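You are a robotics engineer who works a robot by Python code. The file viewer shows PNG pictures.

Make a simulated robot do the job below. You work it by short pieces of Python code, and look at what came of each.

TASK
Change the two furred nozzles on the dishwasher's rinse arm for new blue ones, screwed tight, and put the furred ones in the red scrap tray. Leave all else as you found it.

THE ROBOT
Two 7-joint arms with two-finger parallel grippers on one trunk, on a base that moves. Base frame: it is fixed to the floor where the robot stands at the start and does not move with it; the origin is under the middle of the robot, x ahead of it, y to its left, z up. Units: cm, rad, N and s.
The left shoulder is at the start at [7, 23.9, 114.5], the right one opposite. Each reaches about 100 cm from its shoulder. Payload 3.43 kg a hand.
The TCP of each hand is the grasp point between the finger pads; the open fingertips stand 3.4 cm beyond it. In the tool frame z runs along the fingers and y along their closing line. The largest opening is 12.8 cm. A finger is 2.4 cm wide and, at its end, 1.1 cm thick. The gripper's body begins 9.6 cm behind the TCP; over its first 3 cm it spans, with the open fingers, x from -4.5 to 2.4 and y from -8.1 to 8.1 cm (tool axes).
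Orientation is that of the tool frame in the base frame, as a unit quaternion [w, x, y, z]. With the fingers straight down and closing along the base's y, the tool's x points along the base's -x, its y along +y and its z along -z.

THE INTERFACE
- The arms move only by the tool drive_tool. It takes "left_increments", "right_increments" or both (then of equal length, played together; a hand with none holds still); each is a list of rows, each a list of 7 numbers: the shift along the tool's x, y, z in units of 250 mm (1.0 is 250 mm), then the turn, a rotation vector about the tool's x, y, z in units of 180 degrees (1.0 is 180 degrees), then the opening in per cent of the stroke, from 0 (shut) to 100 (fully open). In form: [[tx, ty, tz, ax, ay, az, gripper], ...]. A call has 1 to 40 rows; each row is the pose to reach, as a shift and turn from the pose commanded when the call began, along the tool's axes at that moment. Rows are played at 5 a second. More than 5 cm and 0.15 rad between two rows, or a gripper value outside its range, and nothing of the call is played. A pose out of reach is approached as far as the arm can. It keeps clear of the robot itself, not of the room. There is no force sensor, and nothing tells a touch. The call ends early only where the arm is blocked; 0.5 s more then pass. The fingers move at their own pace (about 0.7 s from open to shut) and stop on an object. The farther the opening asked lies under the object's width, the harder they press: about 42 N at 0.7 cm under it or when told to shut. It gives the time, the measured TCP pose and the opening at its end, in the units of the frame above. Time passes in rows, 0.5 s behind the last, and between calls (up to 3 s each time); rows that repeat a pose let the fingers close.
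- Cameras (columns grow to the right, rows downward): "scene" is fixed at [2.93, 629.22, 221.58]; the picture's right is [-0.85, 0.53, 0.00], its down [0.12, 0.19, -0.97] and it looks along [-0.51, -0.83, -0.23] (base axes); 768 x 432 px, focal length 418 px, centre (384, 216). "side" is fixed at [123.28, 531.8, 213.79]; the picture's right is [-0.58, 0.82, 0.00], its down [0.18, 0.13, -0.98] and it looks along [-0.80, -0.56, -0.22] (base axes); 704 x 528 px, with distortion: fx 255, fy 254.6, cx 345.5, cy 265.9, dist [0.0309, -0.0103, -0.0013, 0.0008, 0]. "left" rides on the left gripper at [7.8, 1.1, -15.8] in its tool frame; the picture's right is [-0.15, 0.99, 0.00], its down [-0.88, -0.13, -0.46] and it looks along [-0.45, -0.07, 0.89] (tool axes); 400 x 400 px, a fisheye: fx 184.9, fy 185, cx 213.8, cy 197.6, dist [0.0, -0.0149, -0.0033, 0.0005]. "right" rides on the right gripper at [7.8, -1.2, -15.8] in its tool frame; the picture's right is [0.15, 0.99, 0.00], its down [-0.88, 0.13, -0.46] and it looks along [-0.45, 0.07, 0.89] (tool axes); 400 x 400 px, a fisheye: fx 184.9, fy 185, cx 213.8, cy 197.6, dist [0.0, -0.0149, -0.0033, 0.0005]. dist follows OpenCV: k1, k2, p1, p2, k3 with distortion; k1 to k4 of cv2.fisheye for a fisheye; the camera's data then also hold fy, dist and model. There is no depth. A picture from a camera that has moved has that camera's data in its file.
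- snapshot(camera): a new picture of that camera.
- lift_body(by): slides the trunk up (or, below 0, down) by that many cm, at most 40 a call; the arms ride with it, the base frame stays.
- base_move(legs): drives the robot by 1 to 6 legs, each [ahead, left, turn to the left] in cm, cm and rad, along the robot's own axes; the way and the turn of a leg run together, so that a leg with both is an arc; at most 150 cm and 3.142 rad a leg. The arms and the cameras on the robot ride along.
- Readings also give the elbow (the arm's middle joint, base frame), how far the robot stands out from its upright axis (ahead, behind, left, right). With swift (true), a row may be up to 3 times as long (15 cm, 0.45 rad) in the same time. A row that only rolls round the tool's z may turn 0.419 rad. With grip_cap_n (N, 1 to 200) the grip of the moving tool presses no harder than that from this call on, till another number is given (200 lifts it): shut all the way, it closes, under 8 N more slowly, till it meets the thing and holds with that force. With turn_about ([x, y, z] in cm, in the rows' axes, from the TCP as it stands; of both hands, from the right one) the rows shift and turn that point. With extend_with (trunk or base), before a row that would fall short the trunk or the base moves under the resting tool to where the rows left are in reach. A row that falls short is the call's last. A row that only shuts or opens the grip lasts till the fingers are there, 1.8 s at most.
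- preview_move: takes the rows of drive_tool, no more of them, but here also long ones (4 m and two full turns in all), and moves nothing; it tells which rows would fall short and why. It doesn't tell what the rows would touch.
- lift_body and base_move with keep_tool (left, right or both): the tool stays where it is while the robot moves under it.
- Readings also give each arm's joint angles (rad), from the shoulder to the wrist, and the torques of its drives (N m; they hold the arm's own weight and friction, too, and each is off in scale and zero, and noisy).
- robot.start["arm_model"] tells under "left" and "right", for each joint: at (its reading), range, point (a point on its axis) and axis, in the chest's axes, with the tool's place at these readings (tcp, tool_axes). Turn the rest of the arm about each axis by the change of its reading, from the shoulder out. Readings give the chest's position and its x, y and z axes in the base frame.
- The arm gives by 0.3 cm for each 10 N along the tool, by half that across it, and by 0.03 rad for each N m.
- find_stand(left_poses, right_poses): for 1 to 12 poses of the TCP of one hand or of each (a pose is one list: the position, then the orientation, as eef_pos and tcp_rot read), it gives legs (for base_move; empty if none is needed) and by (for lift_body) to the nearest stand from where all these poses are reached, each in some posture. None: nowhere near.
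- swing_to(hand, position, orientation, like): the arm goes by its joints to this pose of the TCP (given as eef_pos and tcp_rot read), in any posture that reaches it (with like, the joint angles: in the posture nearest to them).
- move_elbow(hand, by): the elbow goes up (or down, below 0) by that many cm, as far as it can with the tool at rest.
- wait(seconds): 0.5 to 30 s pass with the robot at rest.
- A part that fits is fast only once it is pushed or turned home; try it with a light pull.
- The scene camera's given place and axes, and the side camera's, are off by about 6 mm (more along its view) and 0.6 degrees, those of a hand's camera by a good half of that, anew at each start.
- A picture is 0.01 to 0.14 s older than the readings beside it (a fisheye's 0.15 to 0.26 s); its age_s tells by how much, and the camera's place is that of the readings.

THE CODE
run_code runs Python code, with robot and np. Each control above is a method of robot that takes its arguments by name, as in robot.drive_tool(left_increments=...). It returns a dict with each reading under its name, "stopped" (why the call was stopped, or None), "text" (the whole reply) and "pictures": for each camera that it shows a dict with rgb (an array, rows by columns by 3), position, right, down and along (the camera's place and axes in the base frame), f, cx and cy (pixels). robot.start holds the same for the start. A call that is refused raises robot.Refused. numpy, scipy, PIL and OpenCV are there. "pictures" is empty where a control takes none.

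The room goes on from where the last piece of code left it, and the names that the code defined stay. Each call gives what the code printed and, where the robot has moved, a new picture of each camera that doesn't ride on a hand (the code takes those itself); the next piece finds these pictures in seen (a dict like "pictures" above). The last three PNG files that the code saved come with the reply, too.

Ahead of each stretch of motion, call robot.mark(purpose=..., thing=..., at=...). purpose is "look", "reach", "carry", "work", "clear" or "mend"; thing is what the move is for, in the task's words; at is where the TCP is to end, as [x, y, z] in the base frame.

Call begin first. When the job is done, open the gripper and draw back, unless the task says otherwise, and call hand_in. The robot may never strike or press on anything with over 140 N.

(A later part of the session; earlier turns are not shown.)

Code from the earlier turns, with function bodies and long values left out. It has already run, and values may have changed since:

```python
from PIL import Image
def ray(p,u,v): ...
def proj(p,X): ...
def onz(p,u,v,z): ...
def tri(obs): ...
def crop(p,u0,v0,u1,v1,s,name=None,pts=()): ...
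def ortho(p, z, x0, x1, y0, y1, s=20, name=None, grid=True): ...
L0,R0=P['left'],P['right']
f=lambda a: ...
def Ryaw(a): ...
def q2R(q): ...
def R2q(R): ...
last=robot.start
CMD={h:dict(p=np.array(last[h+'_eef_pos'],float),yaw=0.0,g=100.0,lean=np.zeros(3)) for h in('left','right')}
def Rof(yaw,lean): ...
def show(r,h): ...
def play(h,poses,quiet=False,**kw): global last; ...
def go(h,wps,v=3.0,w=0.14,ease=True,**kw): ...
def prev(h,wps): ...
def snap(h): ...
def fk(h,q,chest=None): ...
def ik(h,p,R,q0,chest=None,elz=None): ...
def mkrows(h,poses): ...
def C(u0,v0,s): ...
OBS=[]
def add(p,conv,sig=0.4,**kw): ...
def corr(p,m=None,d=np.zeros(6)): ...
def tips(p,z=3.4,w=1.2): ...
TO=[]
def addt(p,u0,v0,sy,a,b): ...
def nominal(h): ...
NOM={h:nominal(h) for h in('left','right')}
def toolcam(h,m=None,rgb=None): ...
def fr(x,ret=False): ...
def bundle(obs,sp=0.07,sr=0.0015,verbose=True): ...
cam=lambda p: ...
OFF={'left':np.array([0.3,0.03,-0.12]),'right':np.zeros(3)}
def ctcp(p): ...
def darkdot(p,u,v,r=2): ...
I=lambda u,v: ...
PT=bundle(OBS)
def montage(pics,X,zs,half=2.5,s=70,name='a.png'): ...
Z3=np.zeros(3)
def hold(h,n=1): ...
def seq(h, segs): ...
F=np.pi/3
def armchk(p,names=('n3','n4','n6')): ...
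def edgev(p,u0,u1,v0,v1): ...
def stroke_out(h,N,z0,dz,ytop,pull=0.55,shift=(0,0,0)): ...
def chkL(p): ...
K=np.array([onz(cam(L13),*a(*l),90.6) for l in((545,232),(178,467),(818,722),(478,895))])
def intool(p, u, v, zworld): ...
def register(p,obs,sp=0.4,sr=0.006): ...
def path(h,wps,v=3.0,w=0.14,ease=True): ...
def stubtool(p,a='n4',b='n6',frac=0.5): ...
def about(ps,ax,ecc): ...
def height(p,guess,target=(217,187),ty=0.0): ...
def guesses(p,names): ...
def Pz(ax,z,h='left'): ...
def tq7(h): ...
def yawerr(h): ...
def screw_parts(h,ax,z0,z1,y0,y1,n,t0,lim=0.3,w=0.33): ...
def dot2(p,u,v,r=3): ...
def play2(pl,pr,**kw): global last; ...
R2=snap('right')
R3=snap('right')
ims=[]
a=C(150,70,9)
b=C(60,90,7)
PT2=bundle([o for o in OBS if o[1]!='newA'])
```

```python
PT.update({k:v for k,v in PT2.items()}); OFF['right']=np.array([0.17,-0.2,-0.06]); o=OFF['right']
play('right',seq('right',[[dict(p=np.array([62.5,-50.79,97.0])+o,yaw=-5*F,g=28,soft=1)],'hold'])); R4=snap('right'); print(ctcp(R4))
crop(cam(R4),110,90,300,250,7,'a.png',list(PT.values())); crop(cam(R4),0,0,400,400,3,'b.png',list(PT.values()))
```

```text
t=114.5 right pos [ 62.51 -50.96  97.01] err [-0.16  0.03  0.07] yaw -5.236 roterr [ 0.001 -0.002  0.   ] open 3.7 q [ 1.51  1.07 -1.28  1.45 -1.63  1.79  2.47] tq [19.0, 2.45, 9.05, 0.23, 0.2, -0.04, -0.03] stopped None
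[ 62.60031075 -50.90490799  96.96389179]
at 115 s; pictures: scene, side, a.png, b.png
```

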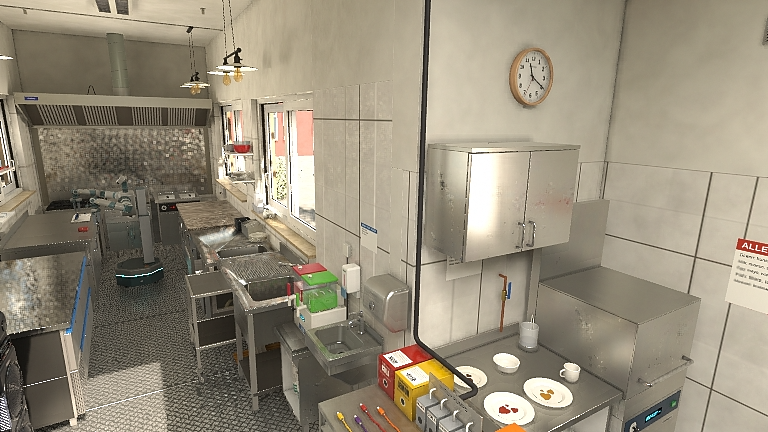

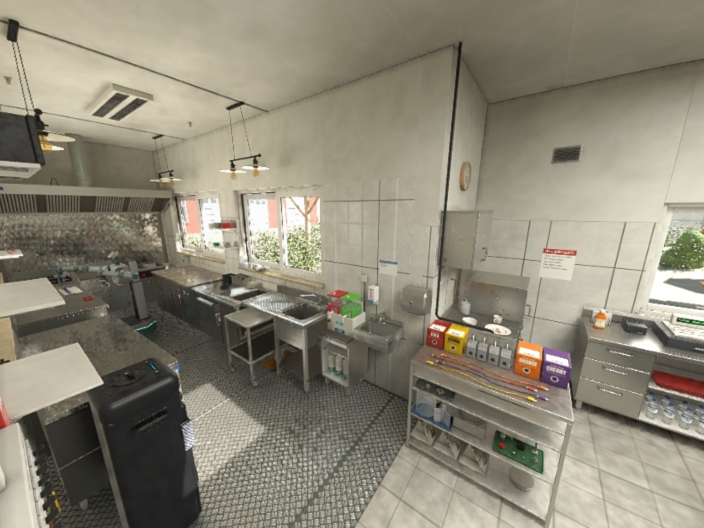

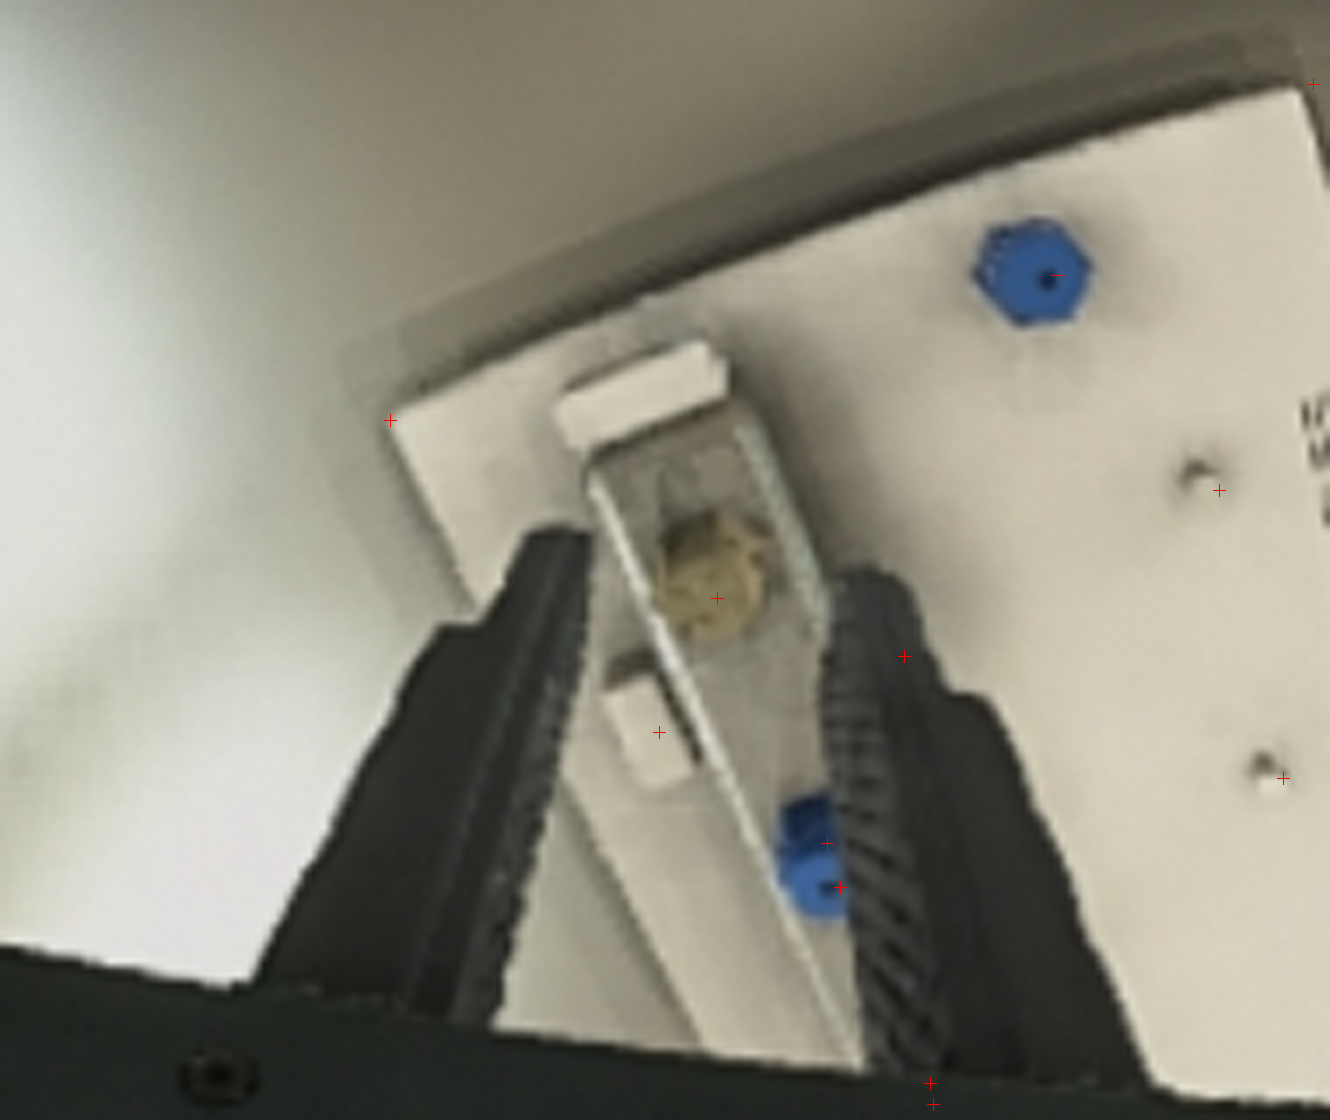

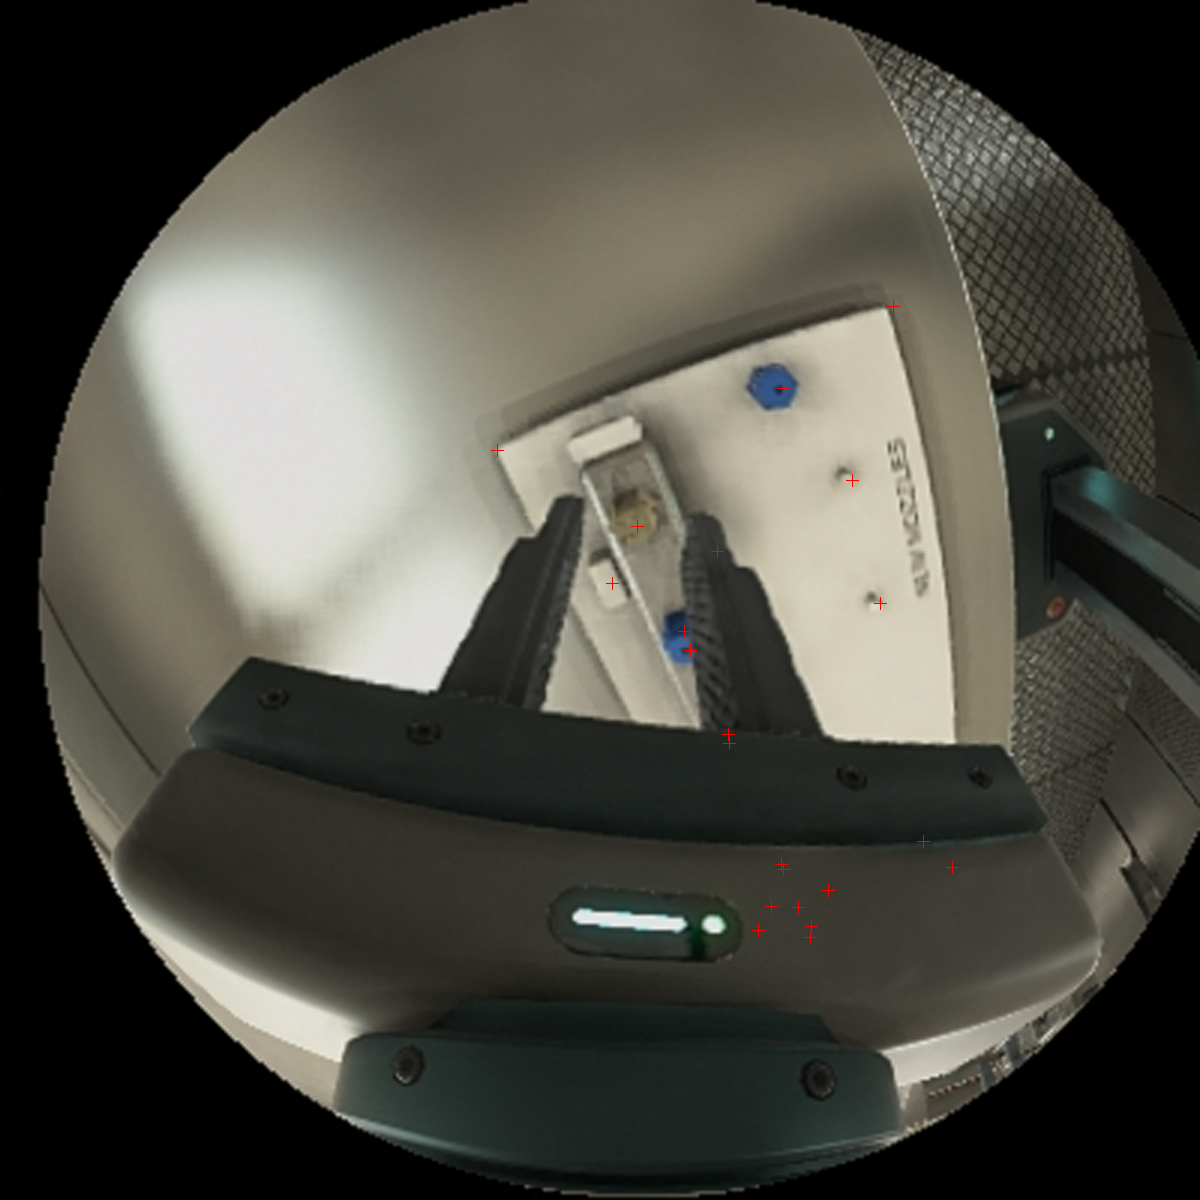

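```python
a=C(110,90,7)
add(R4,I,0.3,newB=dot2(R4,*a(1047,279))); add(R4,a,r_n2=(828,888),cC=(386,420),cD=(1300,86),b4=(649,731),b5=(641,397)); add(R4,a,0.7,peg1=(1270,785),peg2=(1205,490),n1=(709,596))
TO.append((R4,1,-1,*a(594,532))); TO.append((R4,1,1,*a(836,570)))
PT2=bundle([o_ for o_ in OBS if o_[1]!='newA'],sr=0.002); PT.update(PT2)
print(ctcp(R2),ctcp(R3),ctcp(R4))
n1=PT['r_n2']+(PT['r_n2']-PT['r_n3'])/np.linalg.norm(PT['r_n2']-PT['r_n3'])*6; print(n1,PT['n1'],np.linalg.norm(PT['r_n2']-PT['r_n3']))
montage([R2,R3,R4],PT['n1'],[90.7,92.8],name='a.png',s=90); montage([R2,R4],PT['newB'],[88.7,90.0],half=2,s=110,name='b.png')
```

```text
mount {'left': array([-0.191, -0.396,  0.638, -0.005, -0.   ,  0.004]), 'right': array([-0.11 ,  0.494,  0.139,  0.003, -0.018, -0.001])} [1.162 0.095] sd [0.085 0.055 0.097 0.002 0.003 0.002 0.112 0.072 0.109 0.003 0.005 0.002]
[[ 0.008  0.033  0.036 -0.     0.     0.   ]
 [ 0.032 -0.031 -0.004 -0.001 -0.001 -0.   ]
 [ 0.009 -0.012 -0.054  0.    -0.001  0.   ]
 [-0.02  -0.024  0.004  0.     0.     0.001]
 [ 0.021  0.073 -0.08  -0.001  0.     0.   ]
 [ 0.026 -0.042  0.009  0.001 -0.    -0.001]
 [ 0.012  0.01   0.036  0.001 -0.     0.   ]
 [-0.11  -0.     0.042 -0.     0.     0.001]]
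b1 [ 59.91 -16.97  90.4 ] [0.06 0.05 0.17] [0.3, 0.1, 0.2, 0.3]
b2 [ 64.68 -16.94  90.43] [0.06 0.06 0.26] [0.1, 0.2, 0.2]
b3 [ 60.04 -47.79  90.61] [0.09 0.13 0.39] [0.0, 0.1]
b4 [ 65.   -47.87  90.27] [0.06 0.06 0.16] [0.3, 0.2, 0.1]
b5 [ 62.63 -53.97  90.02] [0.06 0.06 0.21] [0.1, 0.1]
be [ 62.24 -10.83  90.39] [0.06 0.07 0.23] [0.0, 0.2, 0.2]
cA [48.4  -9.6  88.67] [0.1  0.08 0.2 ] [0.4, 0.2, 0.2, 0.3]
cB [67.13 -9.46 88.66] [0.06 0.08 0.2 ] [0.2, 0.2, 0.1, 0.0]
cC [ 67.63 -55.25  88.56] [0.07 0.07 0.15] [0.3, 0.4, 0.4, 0.1, 0.2]
cD [ 48.77 -55.42  88.55] [0.09 0.07 0.16] [0.0, 0.2, 0.0]
n1 [ 62.56 -50.77  92.29] [0.07 0.08 0.2 ] [0.3, 0.2, 0.1]
n2 [ 62.48 -45.48  92.31] [0.14 0.58 0.49] [0.5, 0.1]
n3 [ 62.37 -39.14  92.5 ] [0.08 0.24 0.29] [0.5, 0.5, 0.2]
n4 [ 62.33 -25.96  92.79] [0.05 0.07 0.18] [0.2, 0.2, 0.0]
n5 [ 62.31 -19.95  92.76] [0.07 0.07 0.22] [0.4, 0.3, 0.2, 0.1]
n6 [ 62.27 -13.95  92.84] [0.06 0.06 0.21] [0.4, 0.1, 0.3]
newB [ 55.26 -53.6   90.67] [0.06 0.06 0.15] [0.1, 0.2, 0.4, 0.0]
peg1 [ 53.06 -41.49  89.45] [0.08 0.08 0.22] [0.2, 0.3, 0.8]
peg2 [ 53.14 -48.44  89.43] [0.07 0.06 0.18] [0.1, 0.2, 0.3, 0.5]
r_n2 [ 62.53 -44.8   92.77] [0.06 0.06 0.13] [0.2, 0.1, 0.2]
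r_n3 [ 62.48 -38.82  92.83] [0.07 0.08 0.16] [0.4, 0.5]
r_n4 [ 62.43 -25.83  92.27] [0.1  0.21 0.22] [0.6, 1.2]
[ 55.96749656 -49.31060705 102.94753827] [ 61.3249669  -50.61894575  99.37494651] [ 62.49028439 -50.90537756  97.00559977]
[ 62.58710036 -50.80320975  92.71185559] [ 62.56102085 -50.7711332   92.28897881] 5.987055020649416
at 115 s; pictures: a.png, b.png
```

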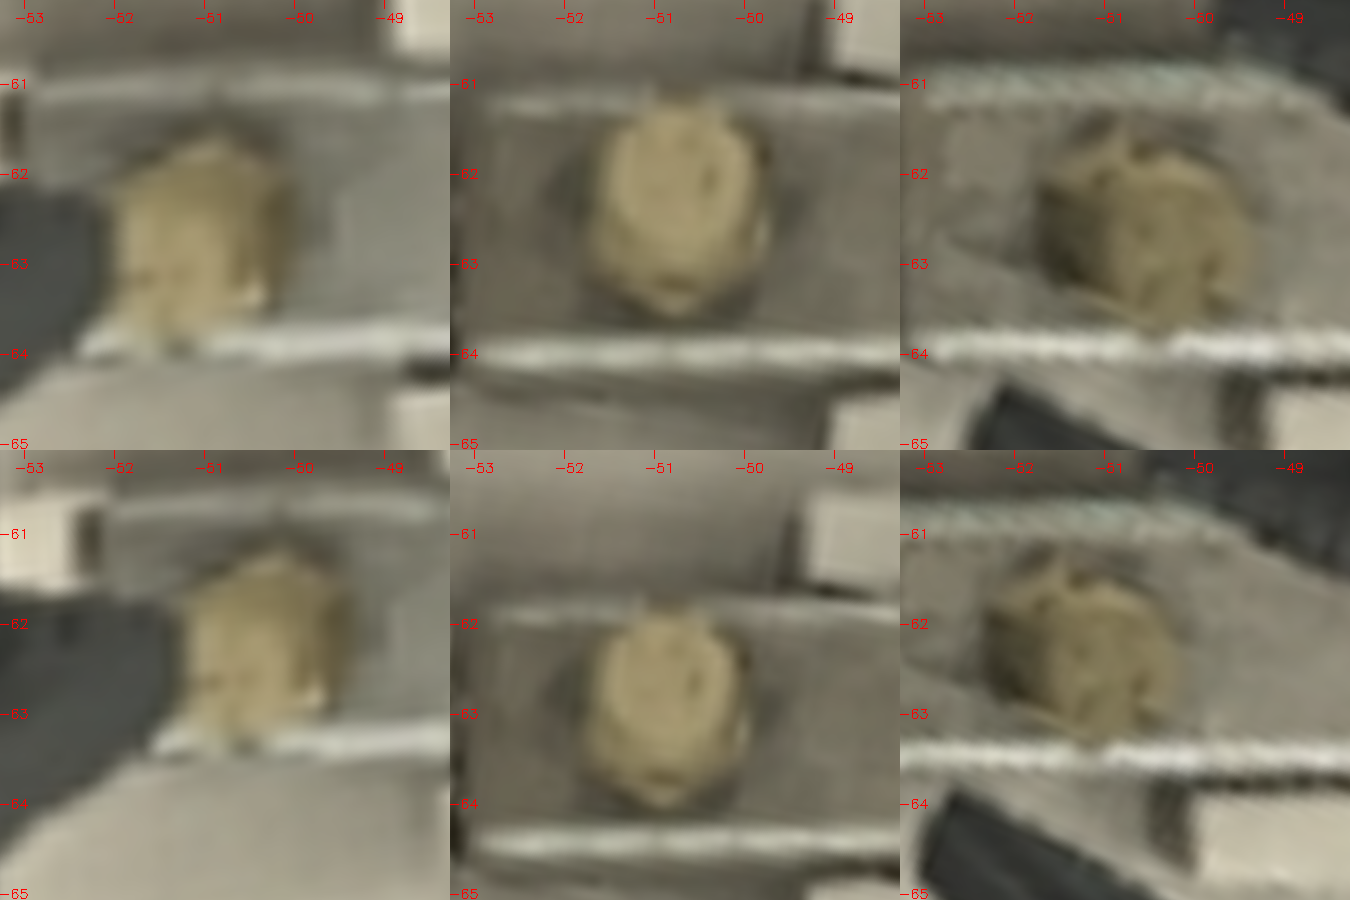

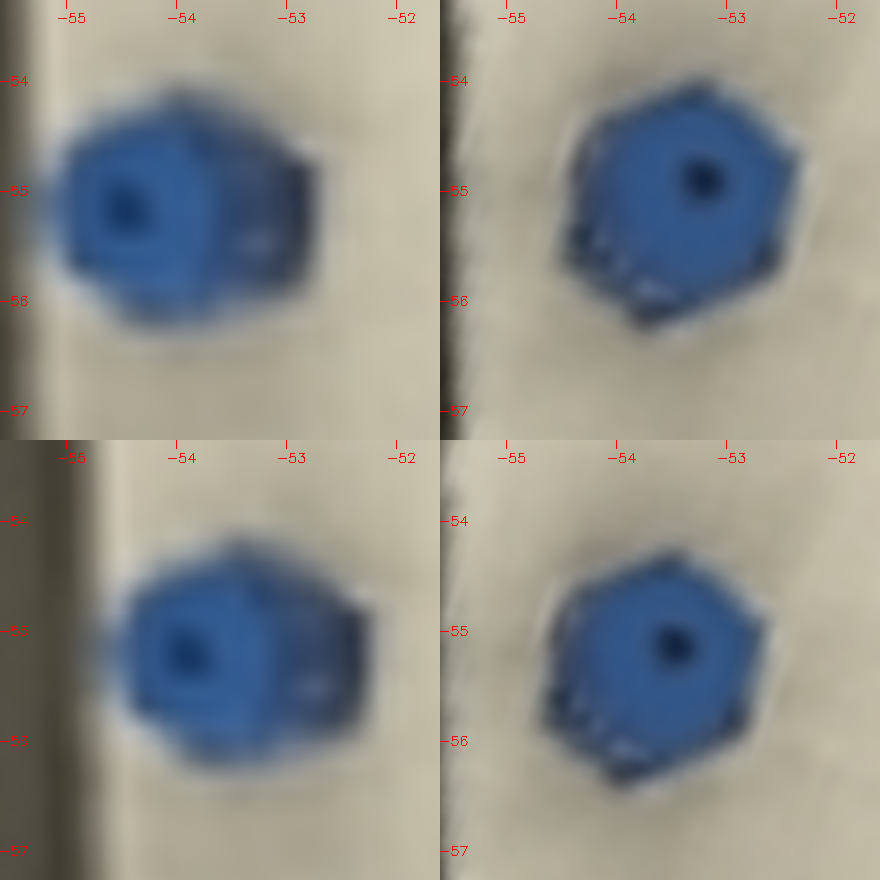

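```python
N1=CMD['right']['p']+np.array([0.07,0.11,0]); PzR=lambda z:Pz(N1,z,'right')
play('right',seq('right',[dict(p=PzR(94.4),g=24,v=0.9),dict(g=0)])); R5=snap('right'); print(ctcp(R5))
assert 1.6<last['right_opening']<2.1
robot.mark(purpose='work',thing='furred nozzle (right one): unscrew',at=[62.55,-50.8,94.8])
YT=0.1
play('right',seq('right',[[dict(p=PzR(94.41),yaw=-4.7,w=0.18),dict(p=PzR(94.52),yaw=YT,w=0.37,soft=1)]])); R6=snap('right'); print(ctcp(R6))
Image.fromarray(np.hstack([crop(cam(p),165,125,265,235,7,None,list(PT.values())) for p in(R5,R6)])).save('a.png'); crop(cam(R6),0,0,400,400,3,'b.png',list(PT.values()))
```

```text
t=116.2 right pos [ 62.5  -50.72  94.46] err [-0.24  0.16  0.12] yaw -5.236 roterr [0. 0. 0.] open 1.96 q [ 1.46  1.07 -1.29  1.46 -1.64  1.75  2.47] tq [19.08, 3.76, 9.11, 0.85, 0.27, 0.21, -0.03] stopped None
[ 62.58254918 -50.78209696  94.58183801]
t=120.6 right pos [ 62.61 -50.84  94.51] err [-0.13  0.04  0.05] yaw 0.100 roterr [ 0.     0.    -0.002] open 1.96 q [ 1.5   1.07 -1.34  1.46 -1.62  1.73 -2.86] tq [19.76, 0.05, 8.81, 0.56, 0.54, -0.02, -0.04] stopped None
[ 62.69997381 -50.81063451  94.46700264]
at 121 s; pictures: scene, side, a.png, b.png
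```

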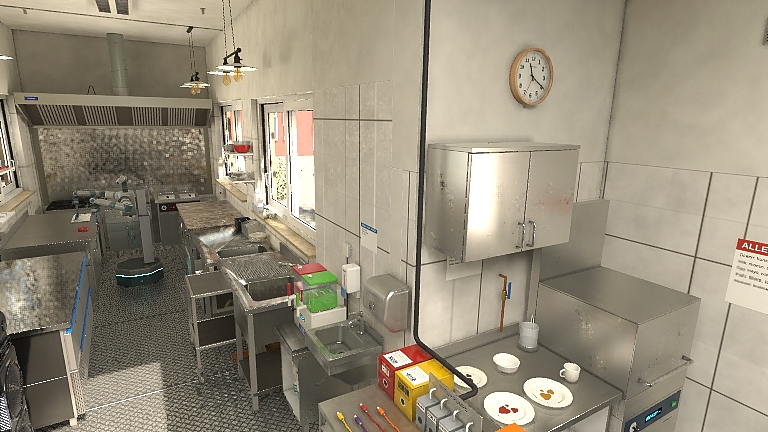

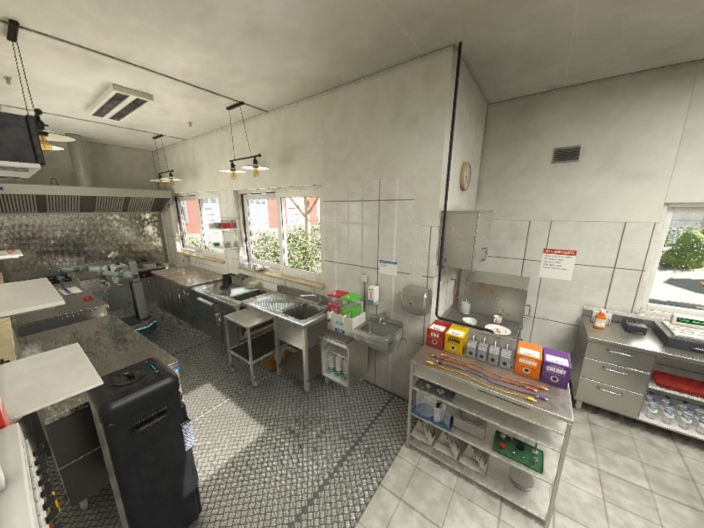

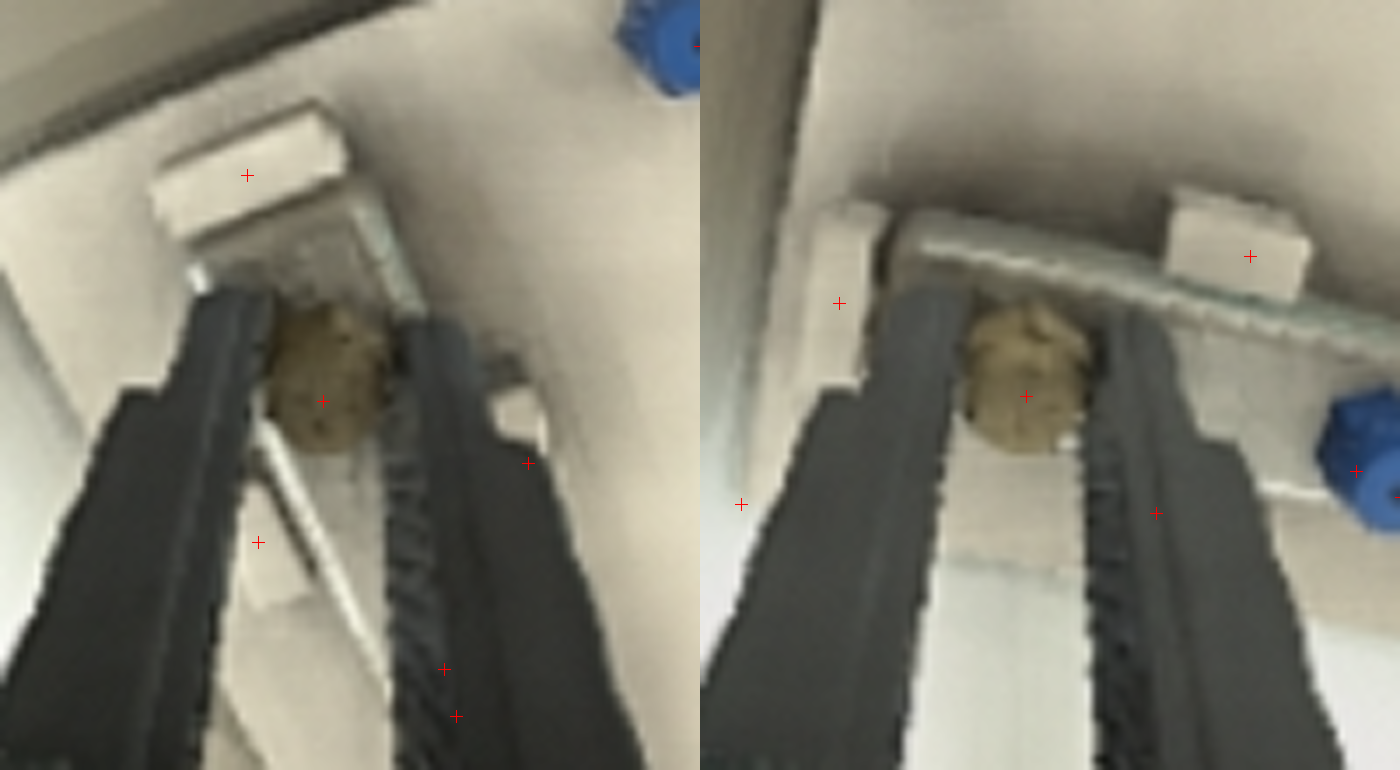

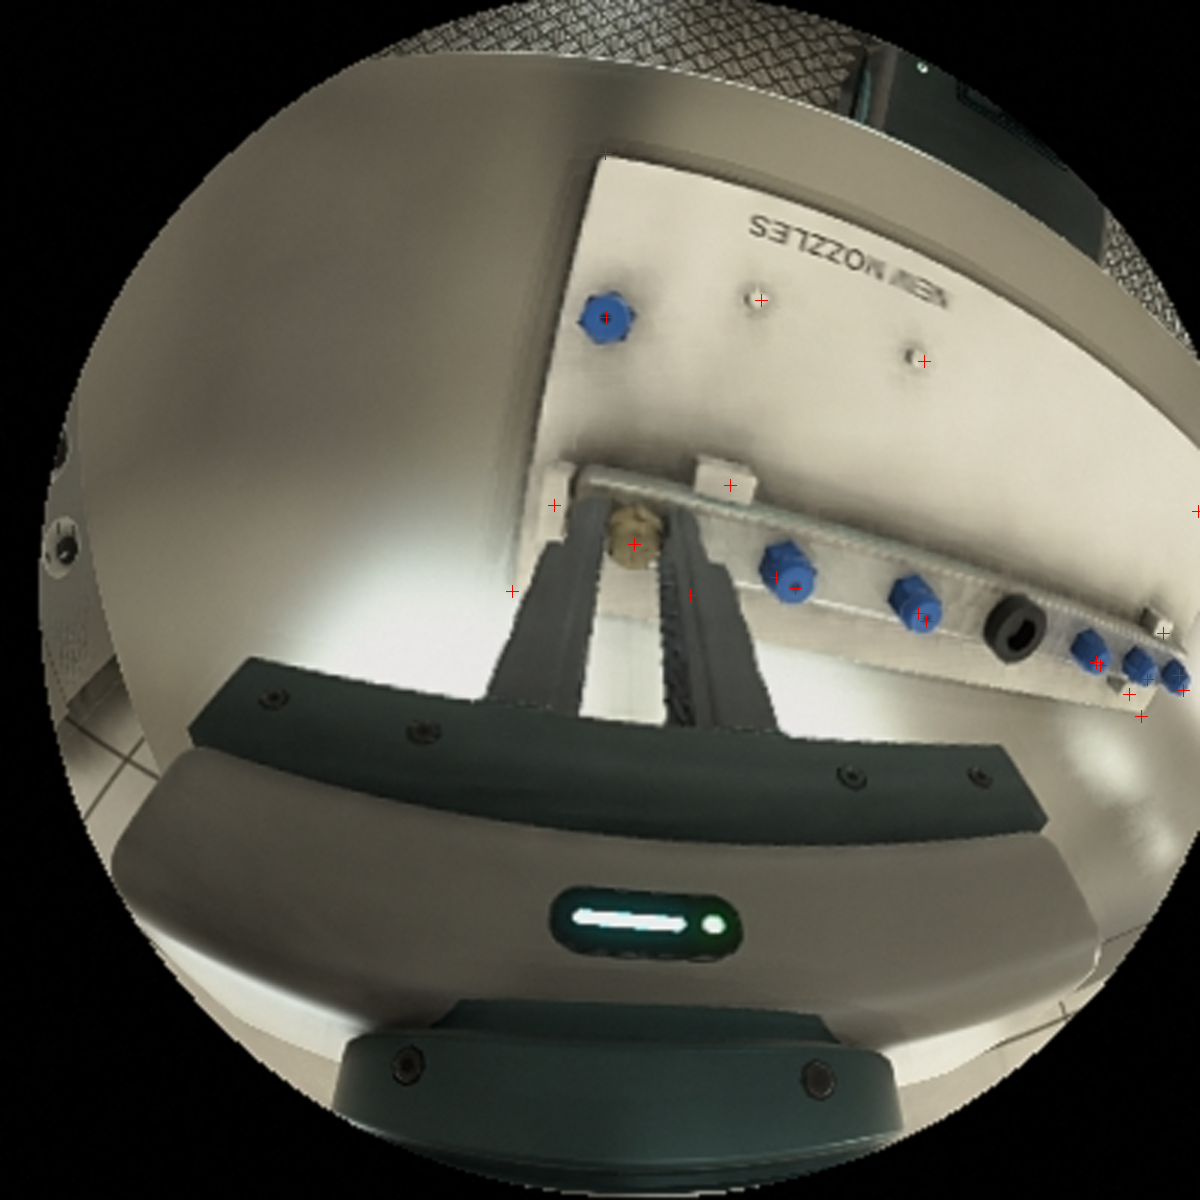

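```python
z=94.52; RS=[]
for k,nf in enumerate((5,5,4)):
    z2=z+0.021*nf
    segs=[dict(g=24),dict(yaw=YT-nf*F,w=0.4),dict(g=0),dict(p=PzR(z2),yaw=YT,w=0.39)]
    if k==2: segs+=[[dict(p=PzR(z2+0.8),v=0.35,soft=1)]]
    play('right',seq('right',segs)); z=z2; RS.append(snap('right'))
    if abs(last['right_opening']-1.96)>0.05 or last['stopped']: break
R7=RS[-1]; print(ctcp(R7))
for p in(R6,R7):
    c=cam(p)
    for n in('r_n2','r_n3','newB'):
        uv=dot2(p,*proj(c,PT[n]),4); print(n,np.round(uv,2),proj(c,PT[n]).round(2),(onz(c,*uv,PT[n][2])-PT[n]).round(2))
Image.fromarray(np.hstack([crop(cam(p),175,140,285,215,6,None,list(PT.values())) for p in(R6,R7)])).save('a.png')
```

```text
t=128.4 right pos [ 62.57 -50.86  94.7 ] err [-0.17  0.02  0.14] yaw 0.100 roterr [ 0.002  0.    -0.002] open 1.96 q [ 1.5   1.07 -1.34  1.46 -1.62  1.73 -2.87] tq [19.37, 2.72, 8.95, 0.54, 0.11, 0.58, -0.01] stopped None
t=136.3 right pos [ 62.64 -50.86  94.87] err [-0.1   0.02  0.2 ] yaw 0.100 roterr [0.    0.    0.002] open 1.96 q [ 1.53  1.08 -1.38  1.46 -1.61  1.72 -2.86] tq [19.32, -0.49, 8.68, 0.9, 0.85, -0.6, -0.02] stopped None
t=143.6 right pos [ 62.52 -50.61  95.75] err [-0.22  0.27  0.2 ] yaw 0.100 roterr [-0.002  0.002  0.   ] open 1.96 q [ 1.52  1.07 -1.35  1.46 -1.61  1.75 -2.86] tq [19.82, 2.09, 9.02, 0.49, 0.15, 0.21, 0.04] stopped None
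[ 62.6405104  -50.73886154  95.71658605]
r_n2 [264.77 195.16] [264.65 195.58] [-0.05 -0.01  0.  ]
r_n3 [308.5  205.79] [308.46 206.52] [-0.1  -0.05  0.  ]
newB [201.27 105.56] [201.59 105.22] [ 0.04 -0.02  0.  ]
r_n2 [261.68 191.3 ] [261.37 191.03] [0.02 0.05 0.  ]
r_n3 [304.2  202.44] [303.81 202.04] [0.04 0.09 0.  ]
newB [201.78 105.54] [201.87 105.71] [-0.02 -0.02  0.  ]
at 144 s; pictures: scene, side, a.png
```

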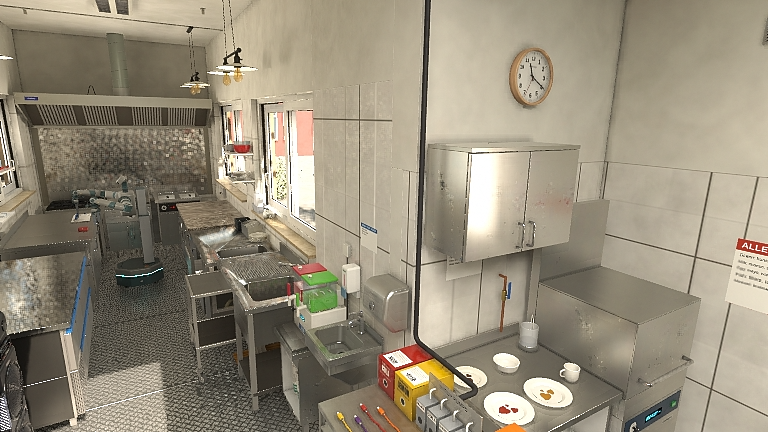

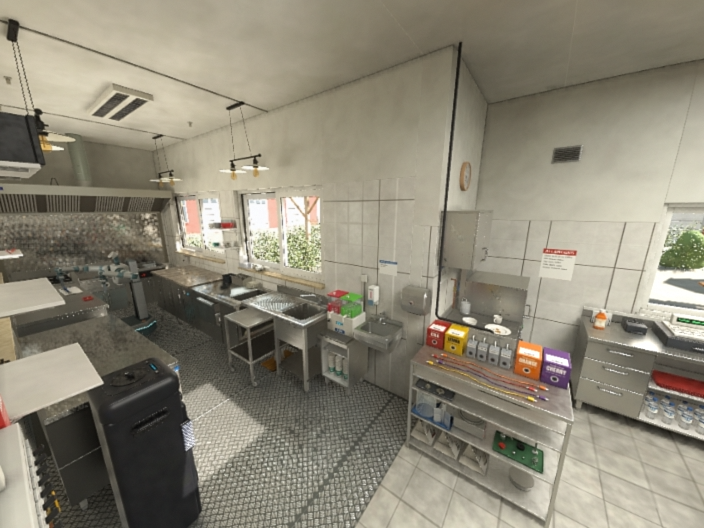

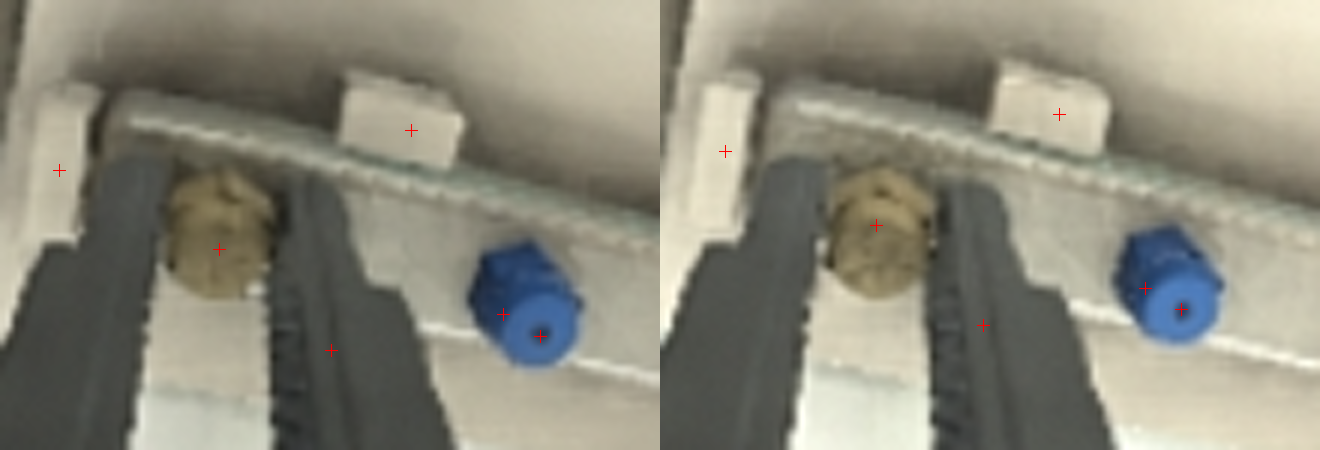

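```python
for l in(0.35,0.45):
    wr=[dict(p=PzR(98.5),v=1.6),dict(p=[61,-44,100.5],yaw=-0.1,v=3.6),dict(p=[54,5,100.5],yaw=-1.15,lean=[0.12,0,0],v=4.6),dict(p=[52.3,30.5,99],yaw=-1.57,lean=[l,0,0],v=4.2),dict(p=[52.2,33.5,96.5],v=2,soft=1)]
    prev('right',wr+[dict(p=[52.2,33.6,92.5])])
```

```text
every row is in reach
every row is in reach
at 144 s; pictures: scene, side
```

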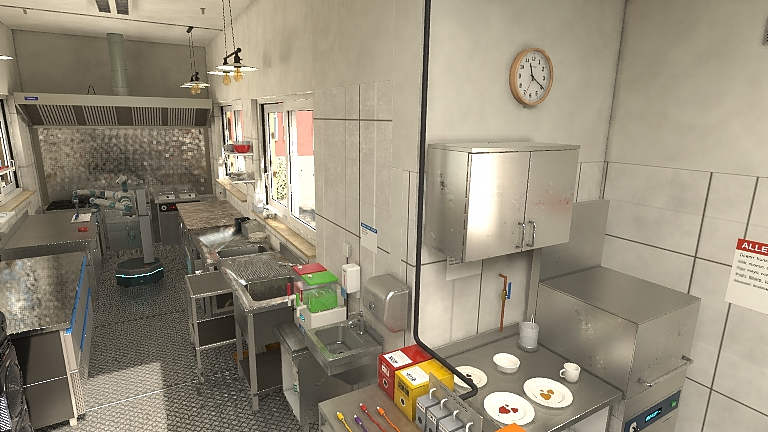

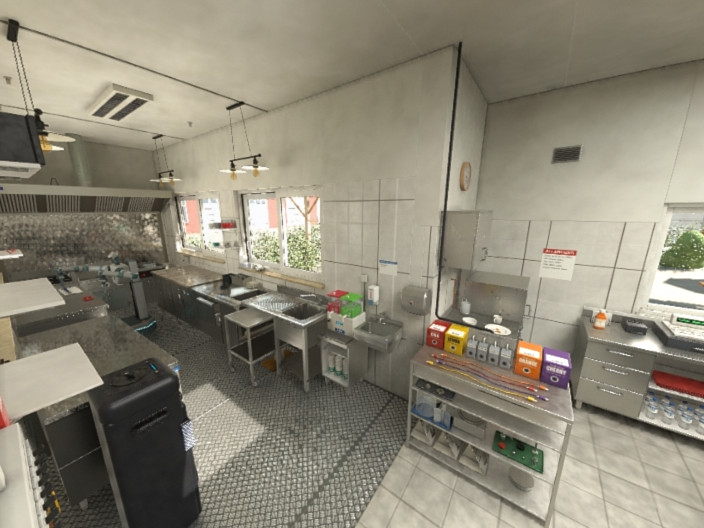

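```python
LN=0.37
wr=[dict(p=PzR(98.5),v=1.6),dict(p=[61,-44,100.5],yaw=-0.1,v=3.6),dict(p=[54,5,100.5],yaw=-1.15,lean=[0.12,0,0],v=4.6),dict(p=[52.3,30.5,99],yaw=-1.57,lean=[LN,0,0],v=4.2),dict(p=[52.3,33.5,96.5],v=2,soft=1)]
robot.mark(purpose='carry',thing='furred nozzle (right one) to the red scrap tray',at=[52.2,33.7,92.5])
go('right',wr); R8=snap('right'); print(ctcp(R8))
crop(cam(R8),130,50,300,230,7,'a.png',list(K)+[[52.1,38.4,90.4]])
```

```text
t=149.8 right pos [52.2  33.78 96.61] err [-0.1   0.28  0.11] yaw -1.570 roterr [-0.002  0.002 -0.   ] open 1.96 q [ 1.55 -0.3  -1.41  1.24 -1.63  1.35 -0.05] tq [23.24, 0.35, 9.01, 0.87, 0.24, -0.44, 0.06] stopped None
[52.13274299 33.60672456 96.57747243]
at 150 s; pictures: scene, side, a.png
```

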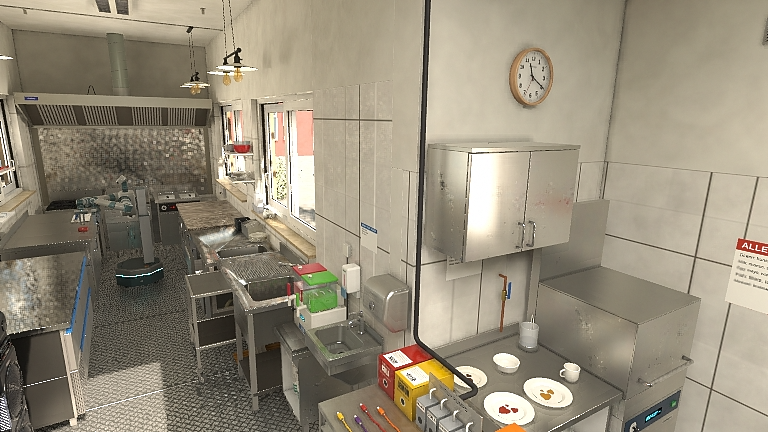

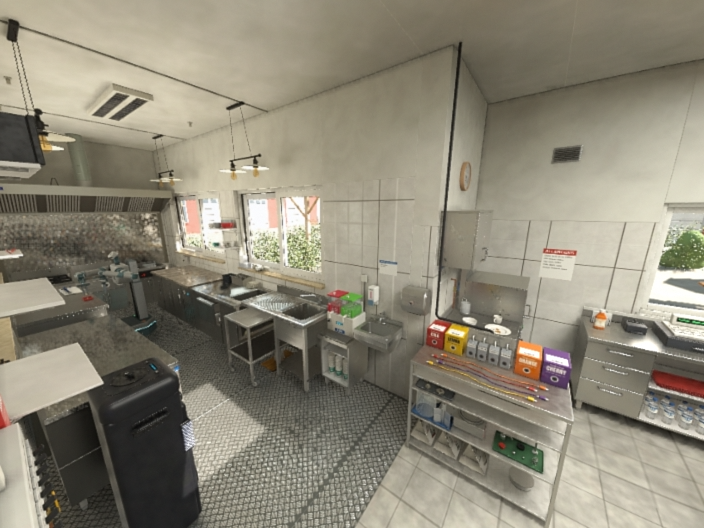

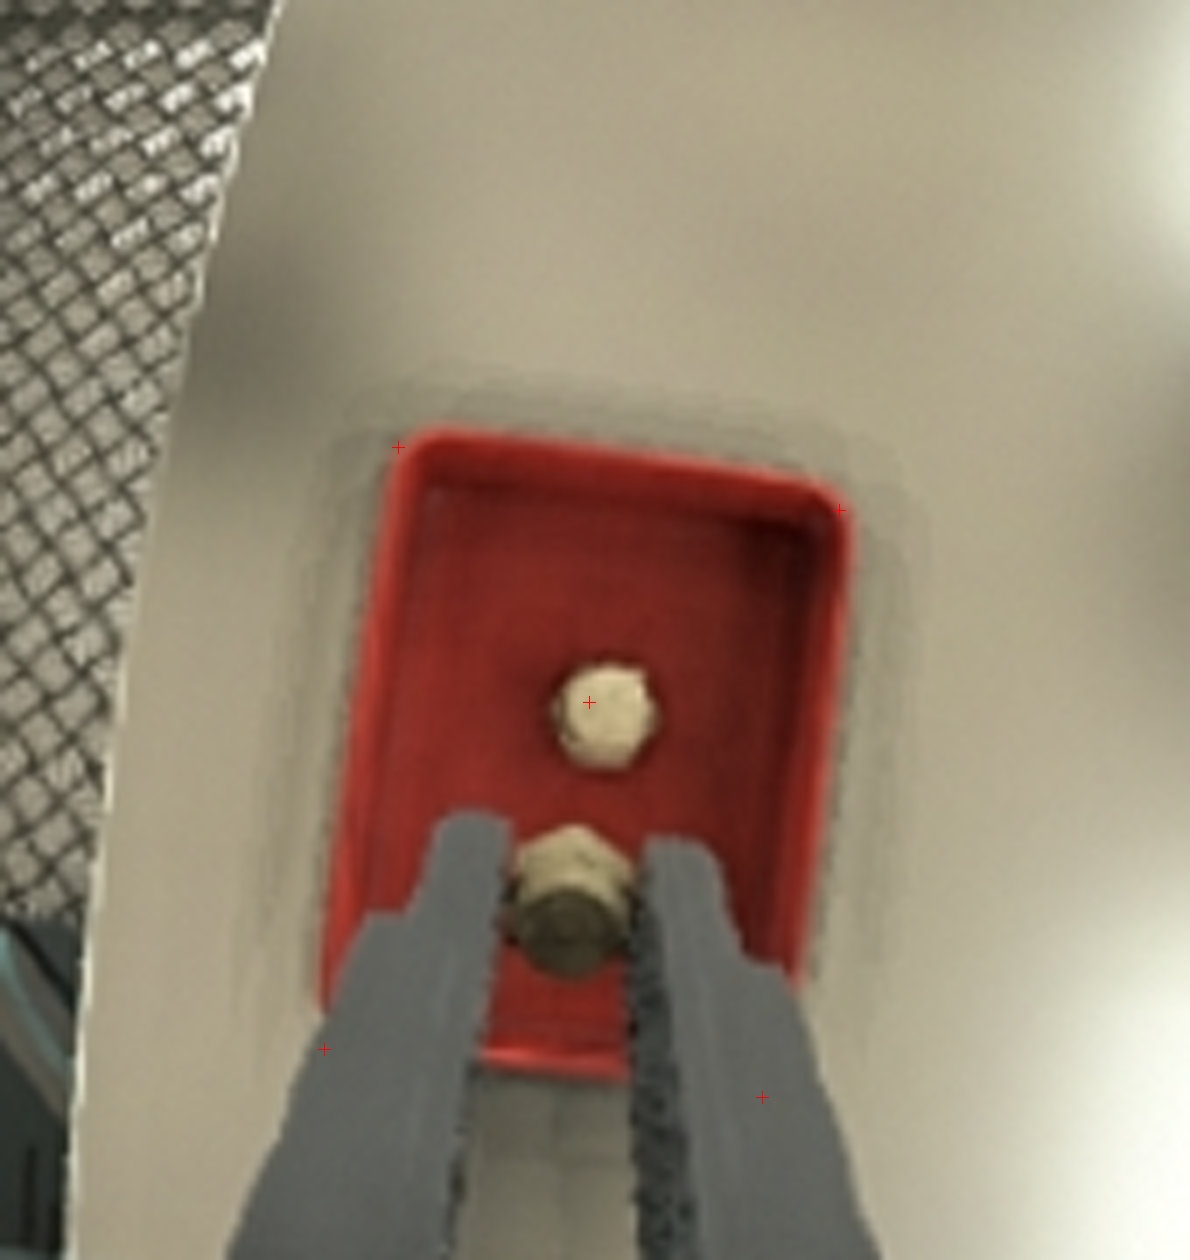

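```python
D=np.array([52.4,33.7,92.47])
play('right',seq('right',[dict(p=D,v=1.2),dict(g=23)])); R9=snap('right')
robot.mark(purpose='reach',thing='new blue nozzle (second)',at=[55.26,-53.6,92.35])
B=np.array([55.26,-53.6,0])
ps=seq('right',[[dict(p=D+[0,-0.8,4.2],v=1.8),dict(p=[52.6,28,99.5],v=3.5,g=28),dict(p=[53.5,3,100],yaw=-1.1,lean=[0.1,0,0],v=4.6),dict(p=[55.2,-46,99.5],yaw=-0.25,lean=Z3,v=4.6),dict(p=B+o+[0,1,97],yaw=-0.17,v=3.0),dict(p=B+o+[0,0,95.0],v=1.2,soft=1)],'hold'])
print(len(ps)); play('right',ps); R10=snap('right'); print(ctcp(R10))
crop(cam(R9),130,50,300,230,5,'a.png'); crop(cam(R10),130,120,330,270,7,'b.png',list(PT.values()))
```

```text
t=151.5 right pos [52.42 33.89 92.49] err [0.02 0.19 0.02] yaw -1.570 roterr [-0.     0.004 -0.003] open 2.99 q [ 1.49 -0.3  -1.46  1.23 -1.67  1.31 -0.06] tq [22.48, -1.35, 8.74, 0.98, 0.15, -0.62, 0.02] stopped None
29
t=158.0 right pos [ 55.3  -53.88  95.15] err [-0.13 -0.08  0.21] yaw -0.170 roterr [ 0.     0.002 -0.002] open 3.59 q [ 1.47  1.26 -1.31  1.66 -1.59  1.73 -2.57] tq [15.21, 2.34, 9.06, 0.37, 0.06, -0.04, 0.08] stopped None
[ 55.43059891 -53.81289002  95.18482161]
at 158 s; pictures: scene, side, a.png, b.png
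```

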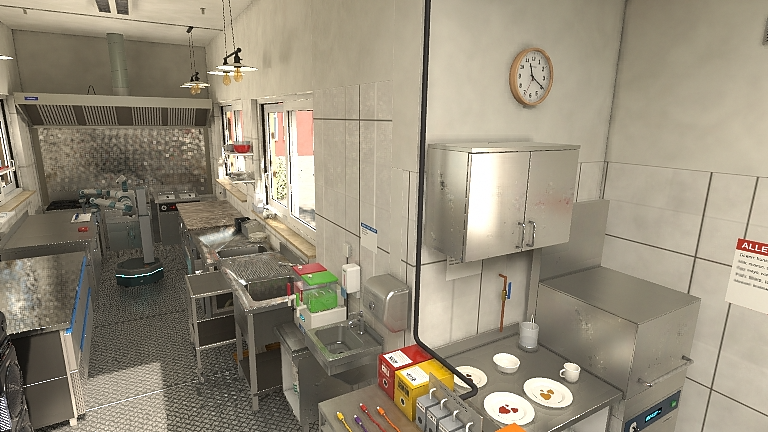

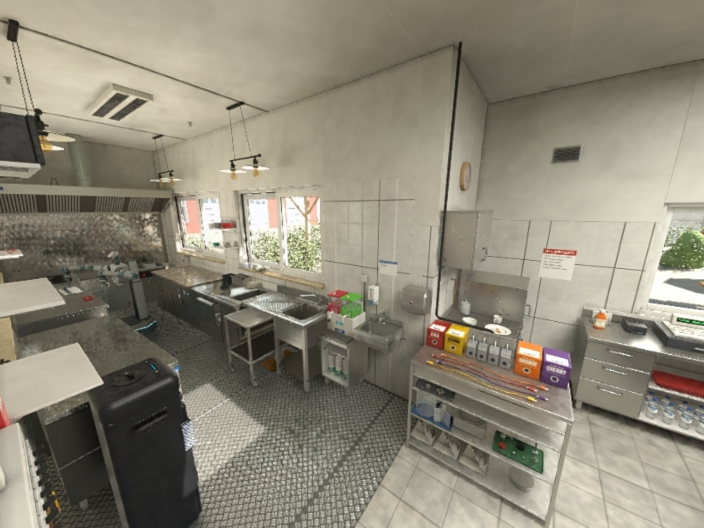

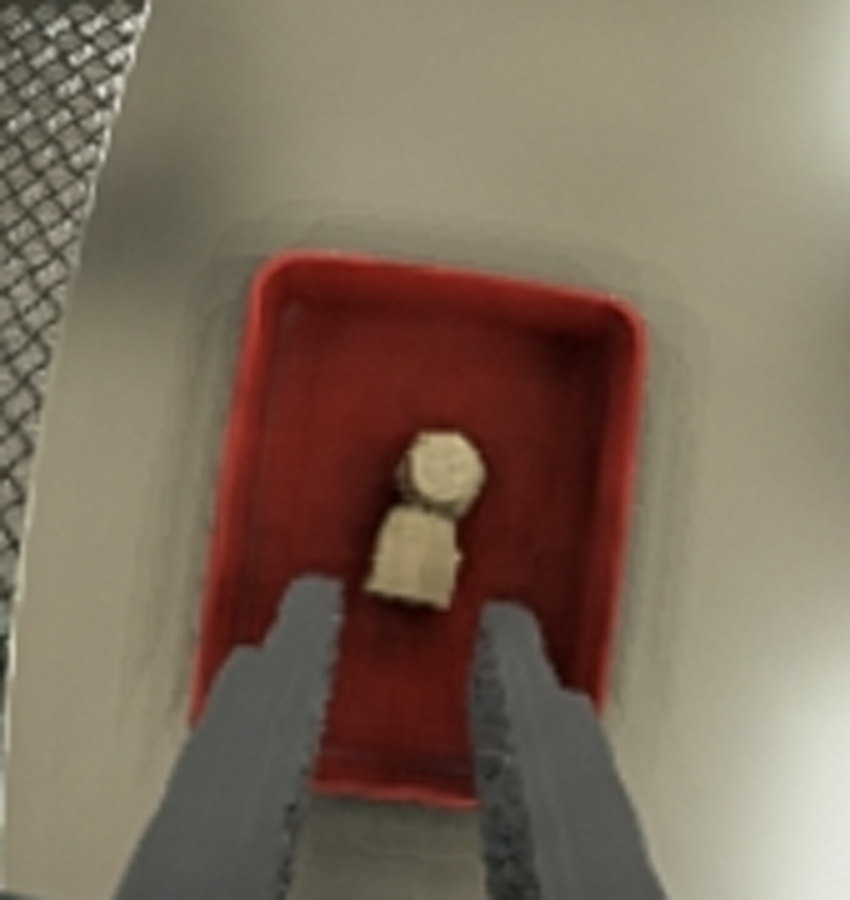

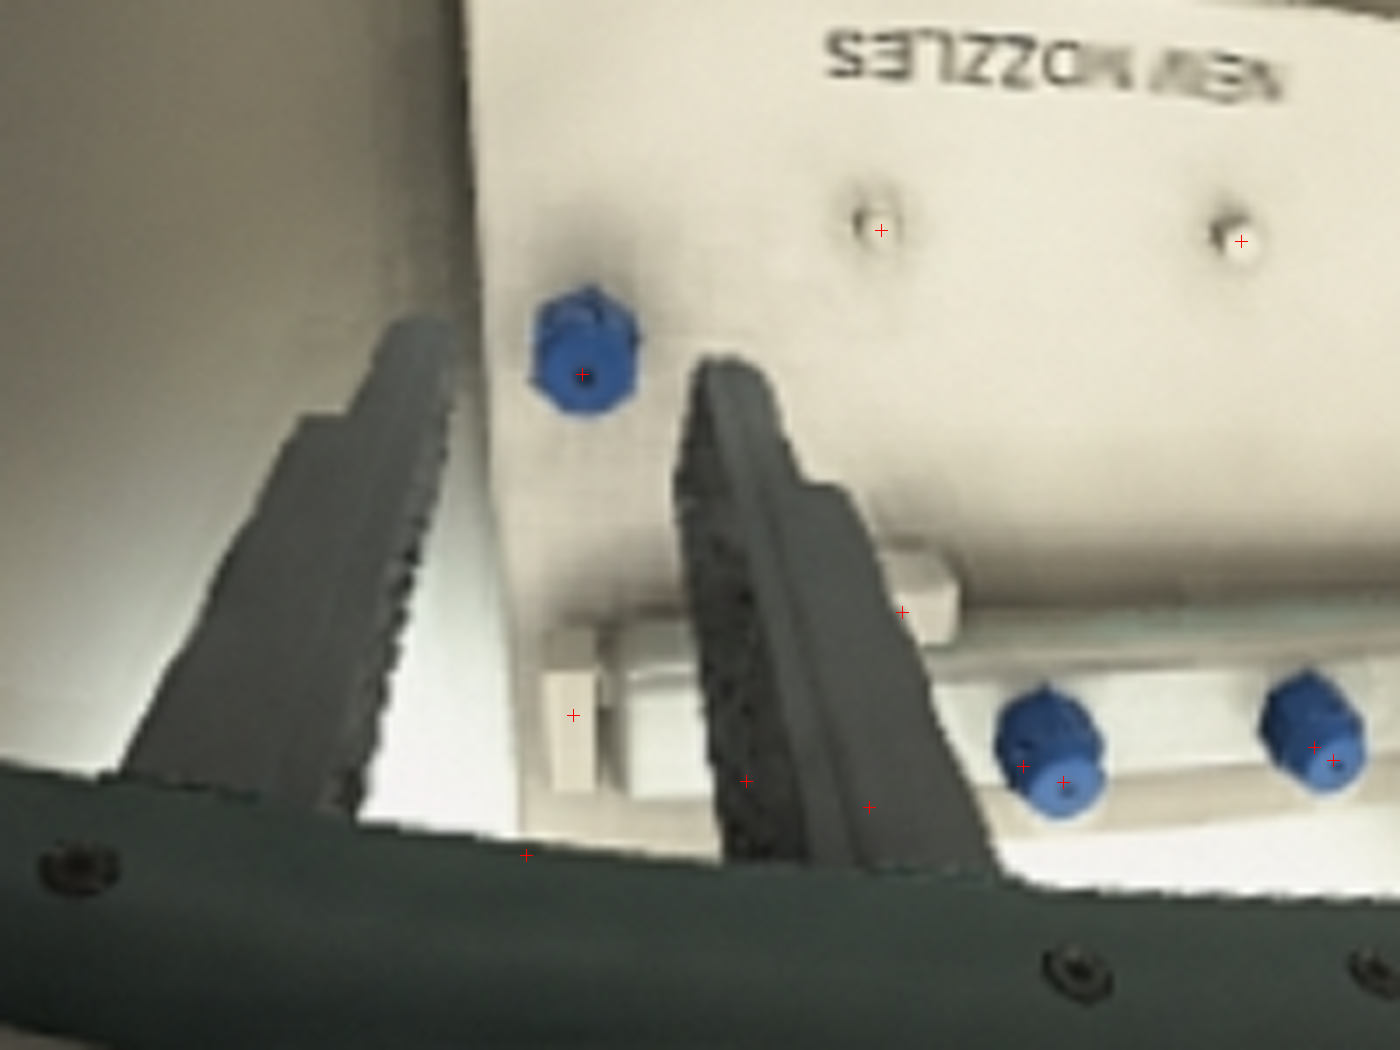

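```python
uv=dot2(R10,*proj(cam(R10),PT['newB'])); t=intool(R10,*uv,90.68); print(uv,t)
sh=R10['R']@np.array([t[0],t[1],0]); print(sh)
G=CMD['right']['p']+[sh[0],sh[1],0]; G[2]=92.35-0.12
play('right',seq('right',[dict(p=G,g=25,v=0.9),dict(g=0)])); R11=snap('right'); print(ctcp(R11))
uvB=dot2(R11,211.5,186); tB=intool(R11,*uvB,90.68); print(uvB,tB)
crop(cam(R11),175,145,255,225,12,'a.png')
```

```text
(213.10141171514988, 173.46065828204155) [0.15383243 0.2445568  4.49455189]
[-1.09635174e-01  2.67306013e-01  2.64525707e-04]
t=159.9 right pos [ 55.12 -53.5   92.3 ] err [-0.2   0.03  0.07] yaw -0.170 roterr [-0.002  0.004 -0.002] open 1.99 q [ 1.42  1.26 -1.33  1.68 -1.61  1.68 -2.56] tq [15.23, 5.32, 8.91, 0.56, 0.18, 0.2, 0.03] stopped None
[ 55.15135448 -53.56969138  92.24188831]
(210.6717540025711, 184.60783669352531) [0.00979758 0.03822921 1.56756601]
at 160 s; pictures: scene, side, a.png
```

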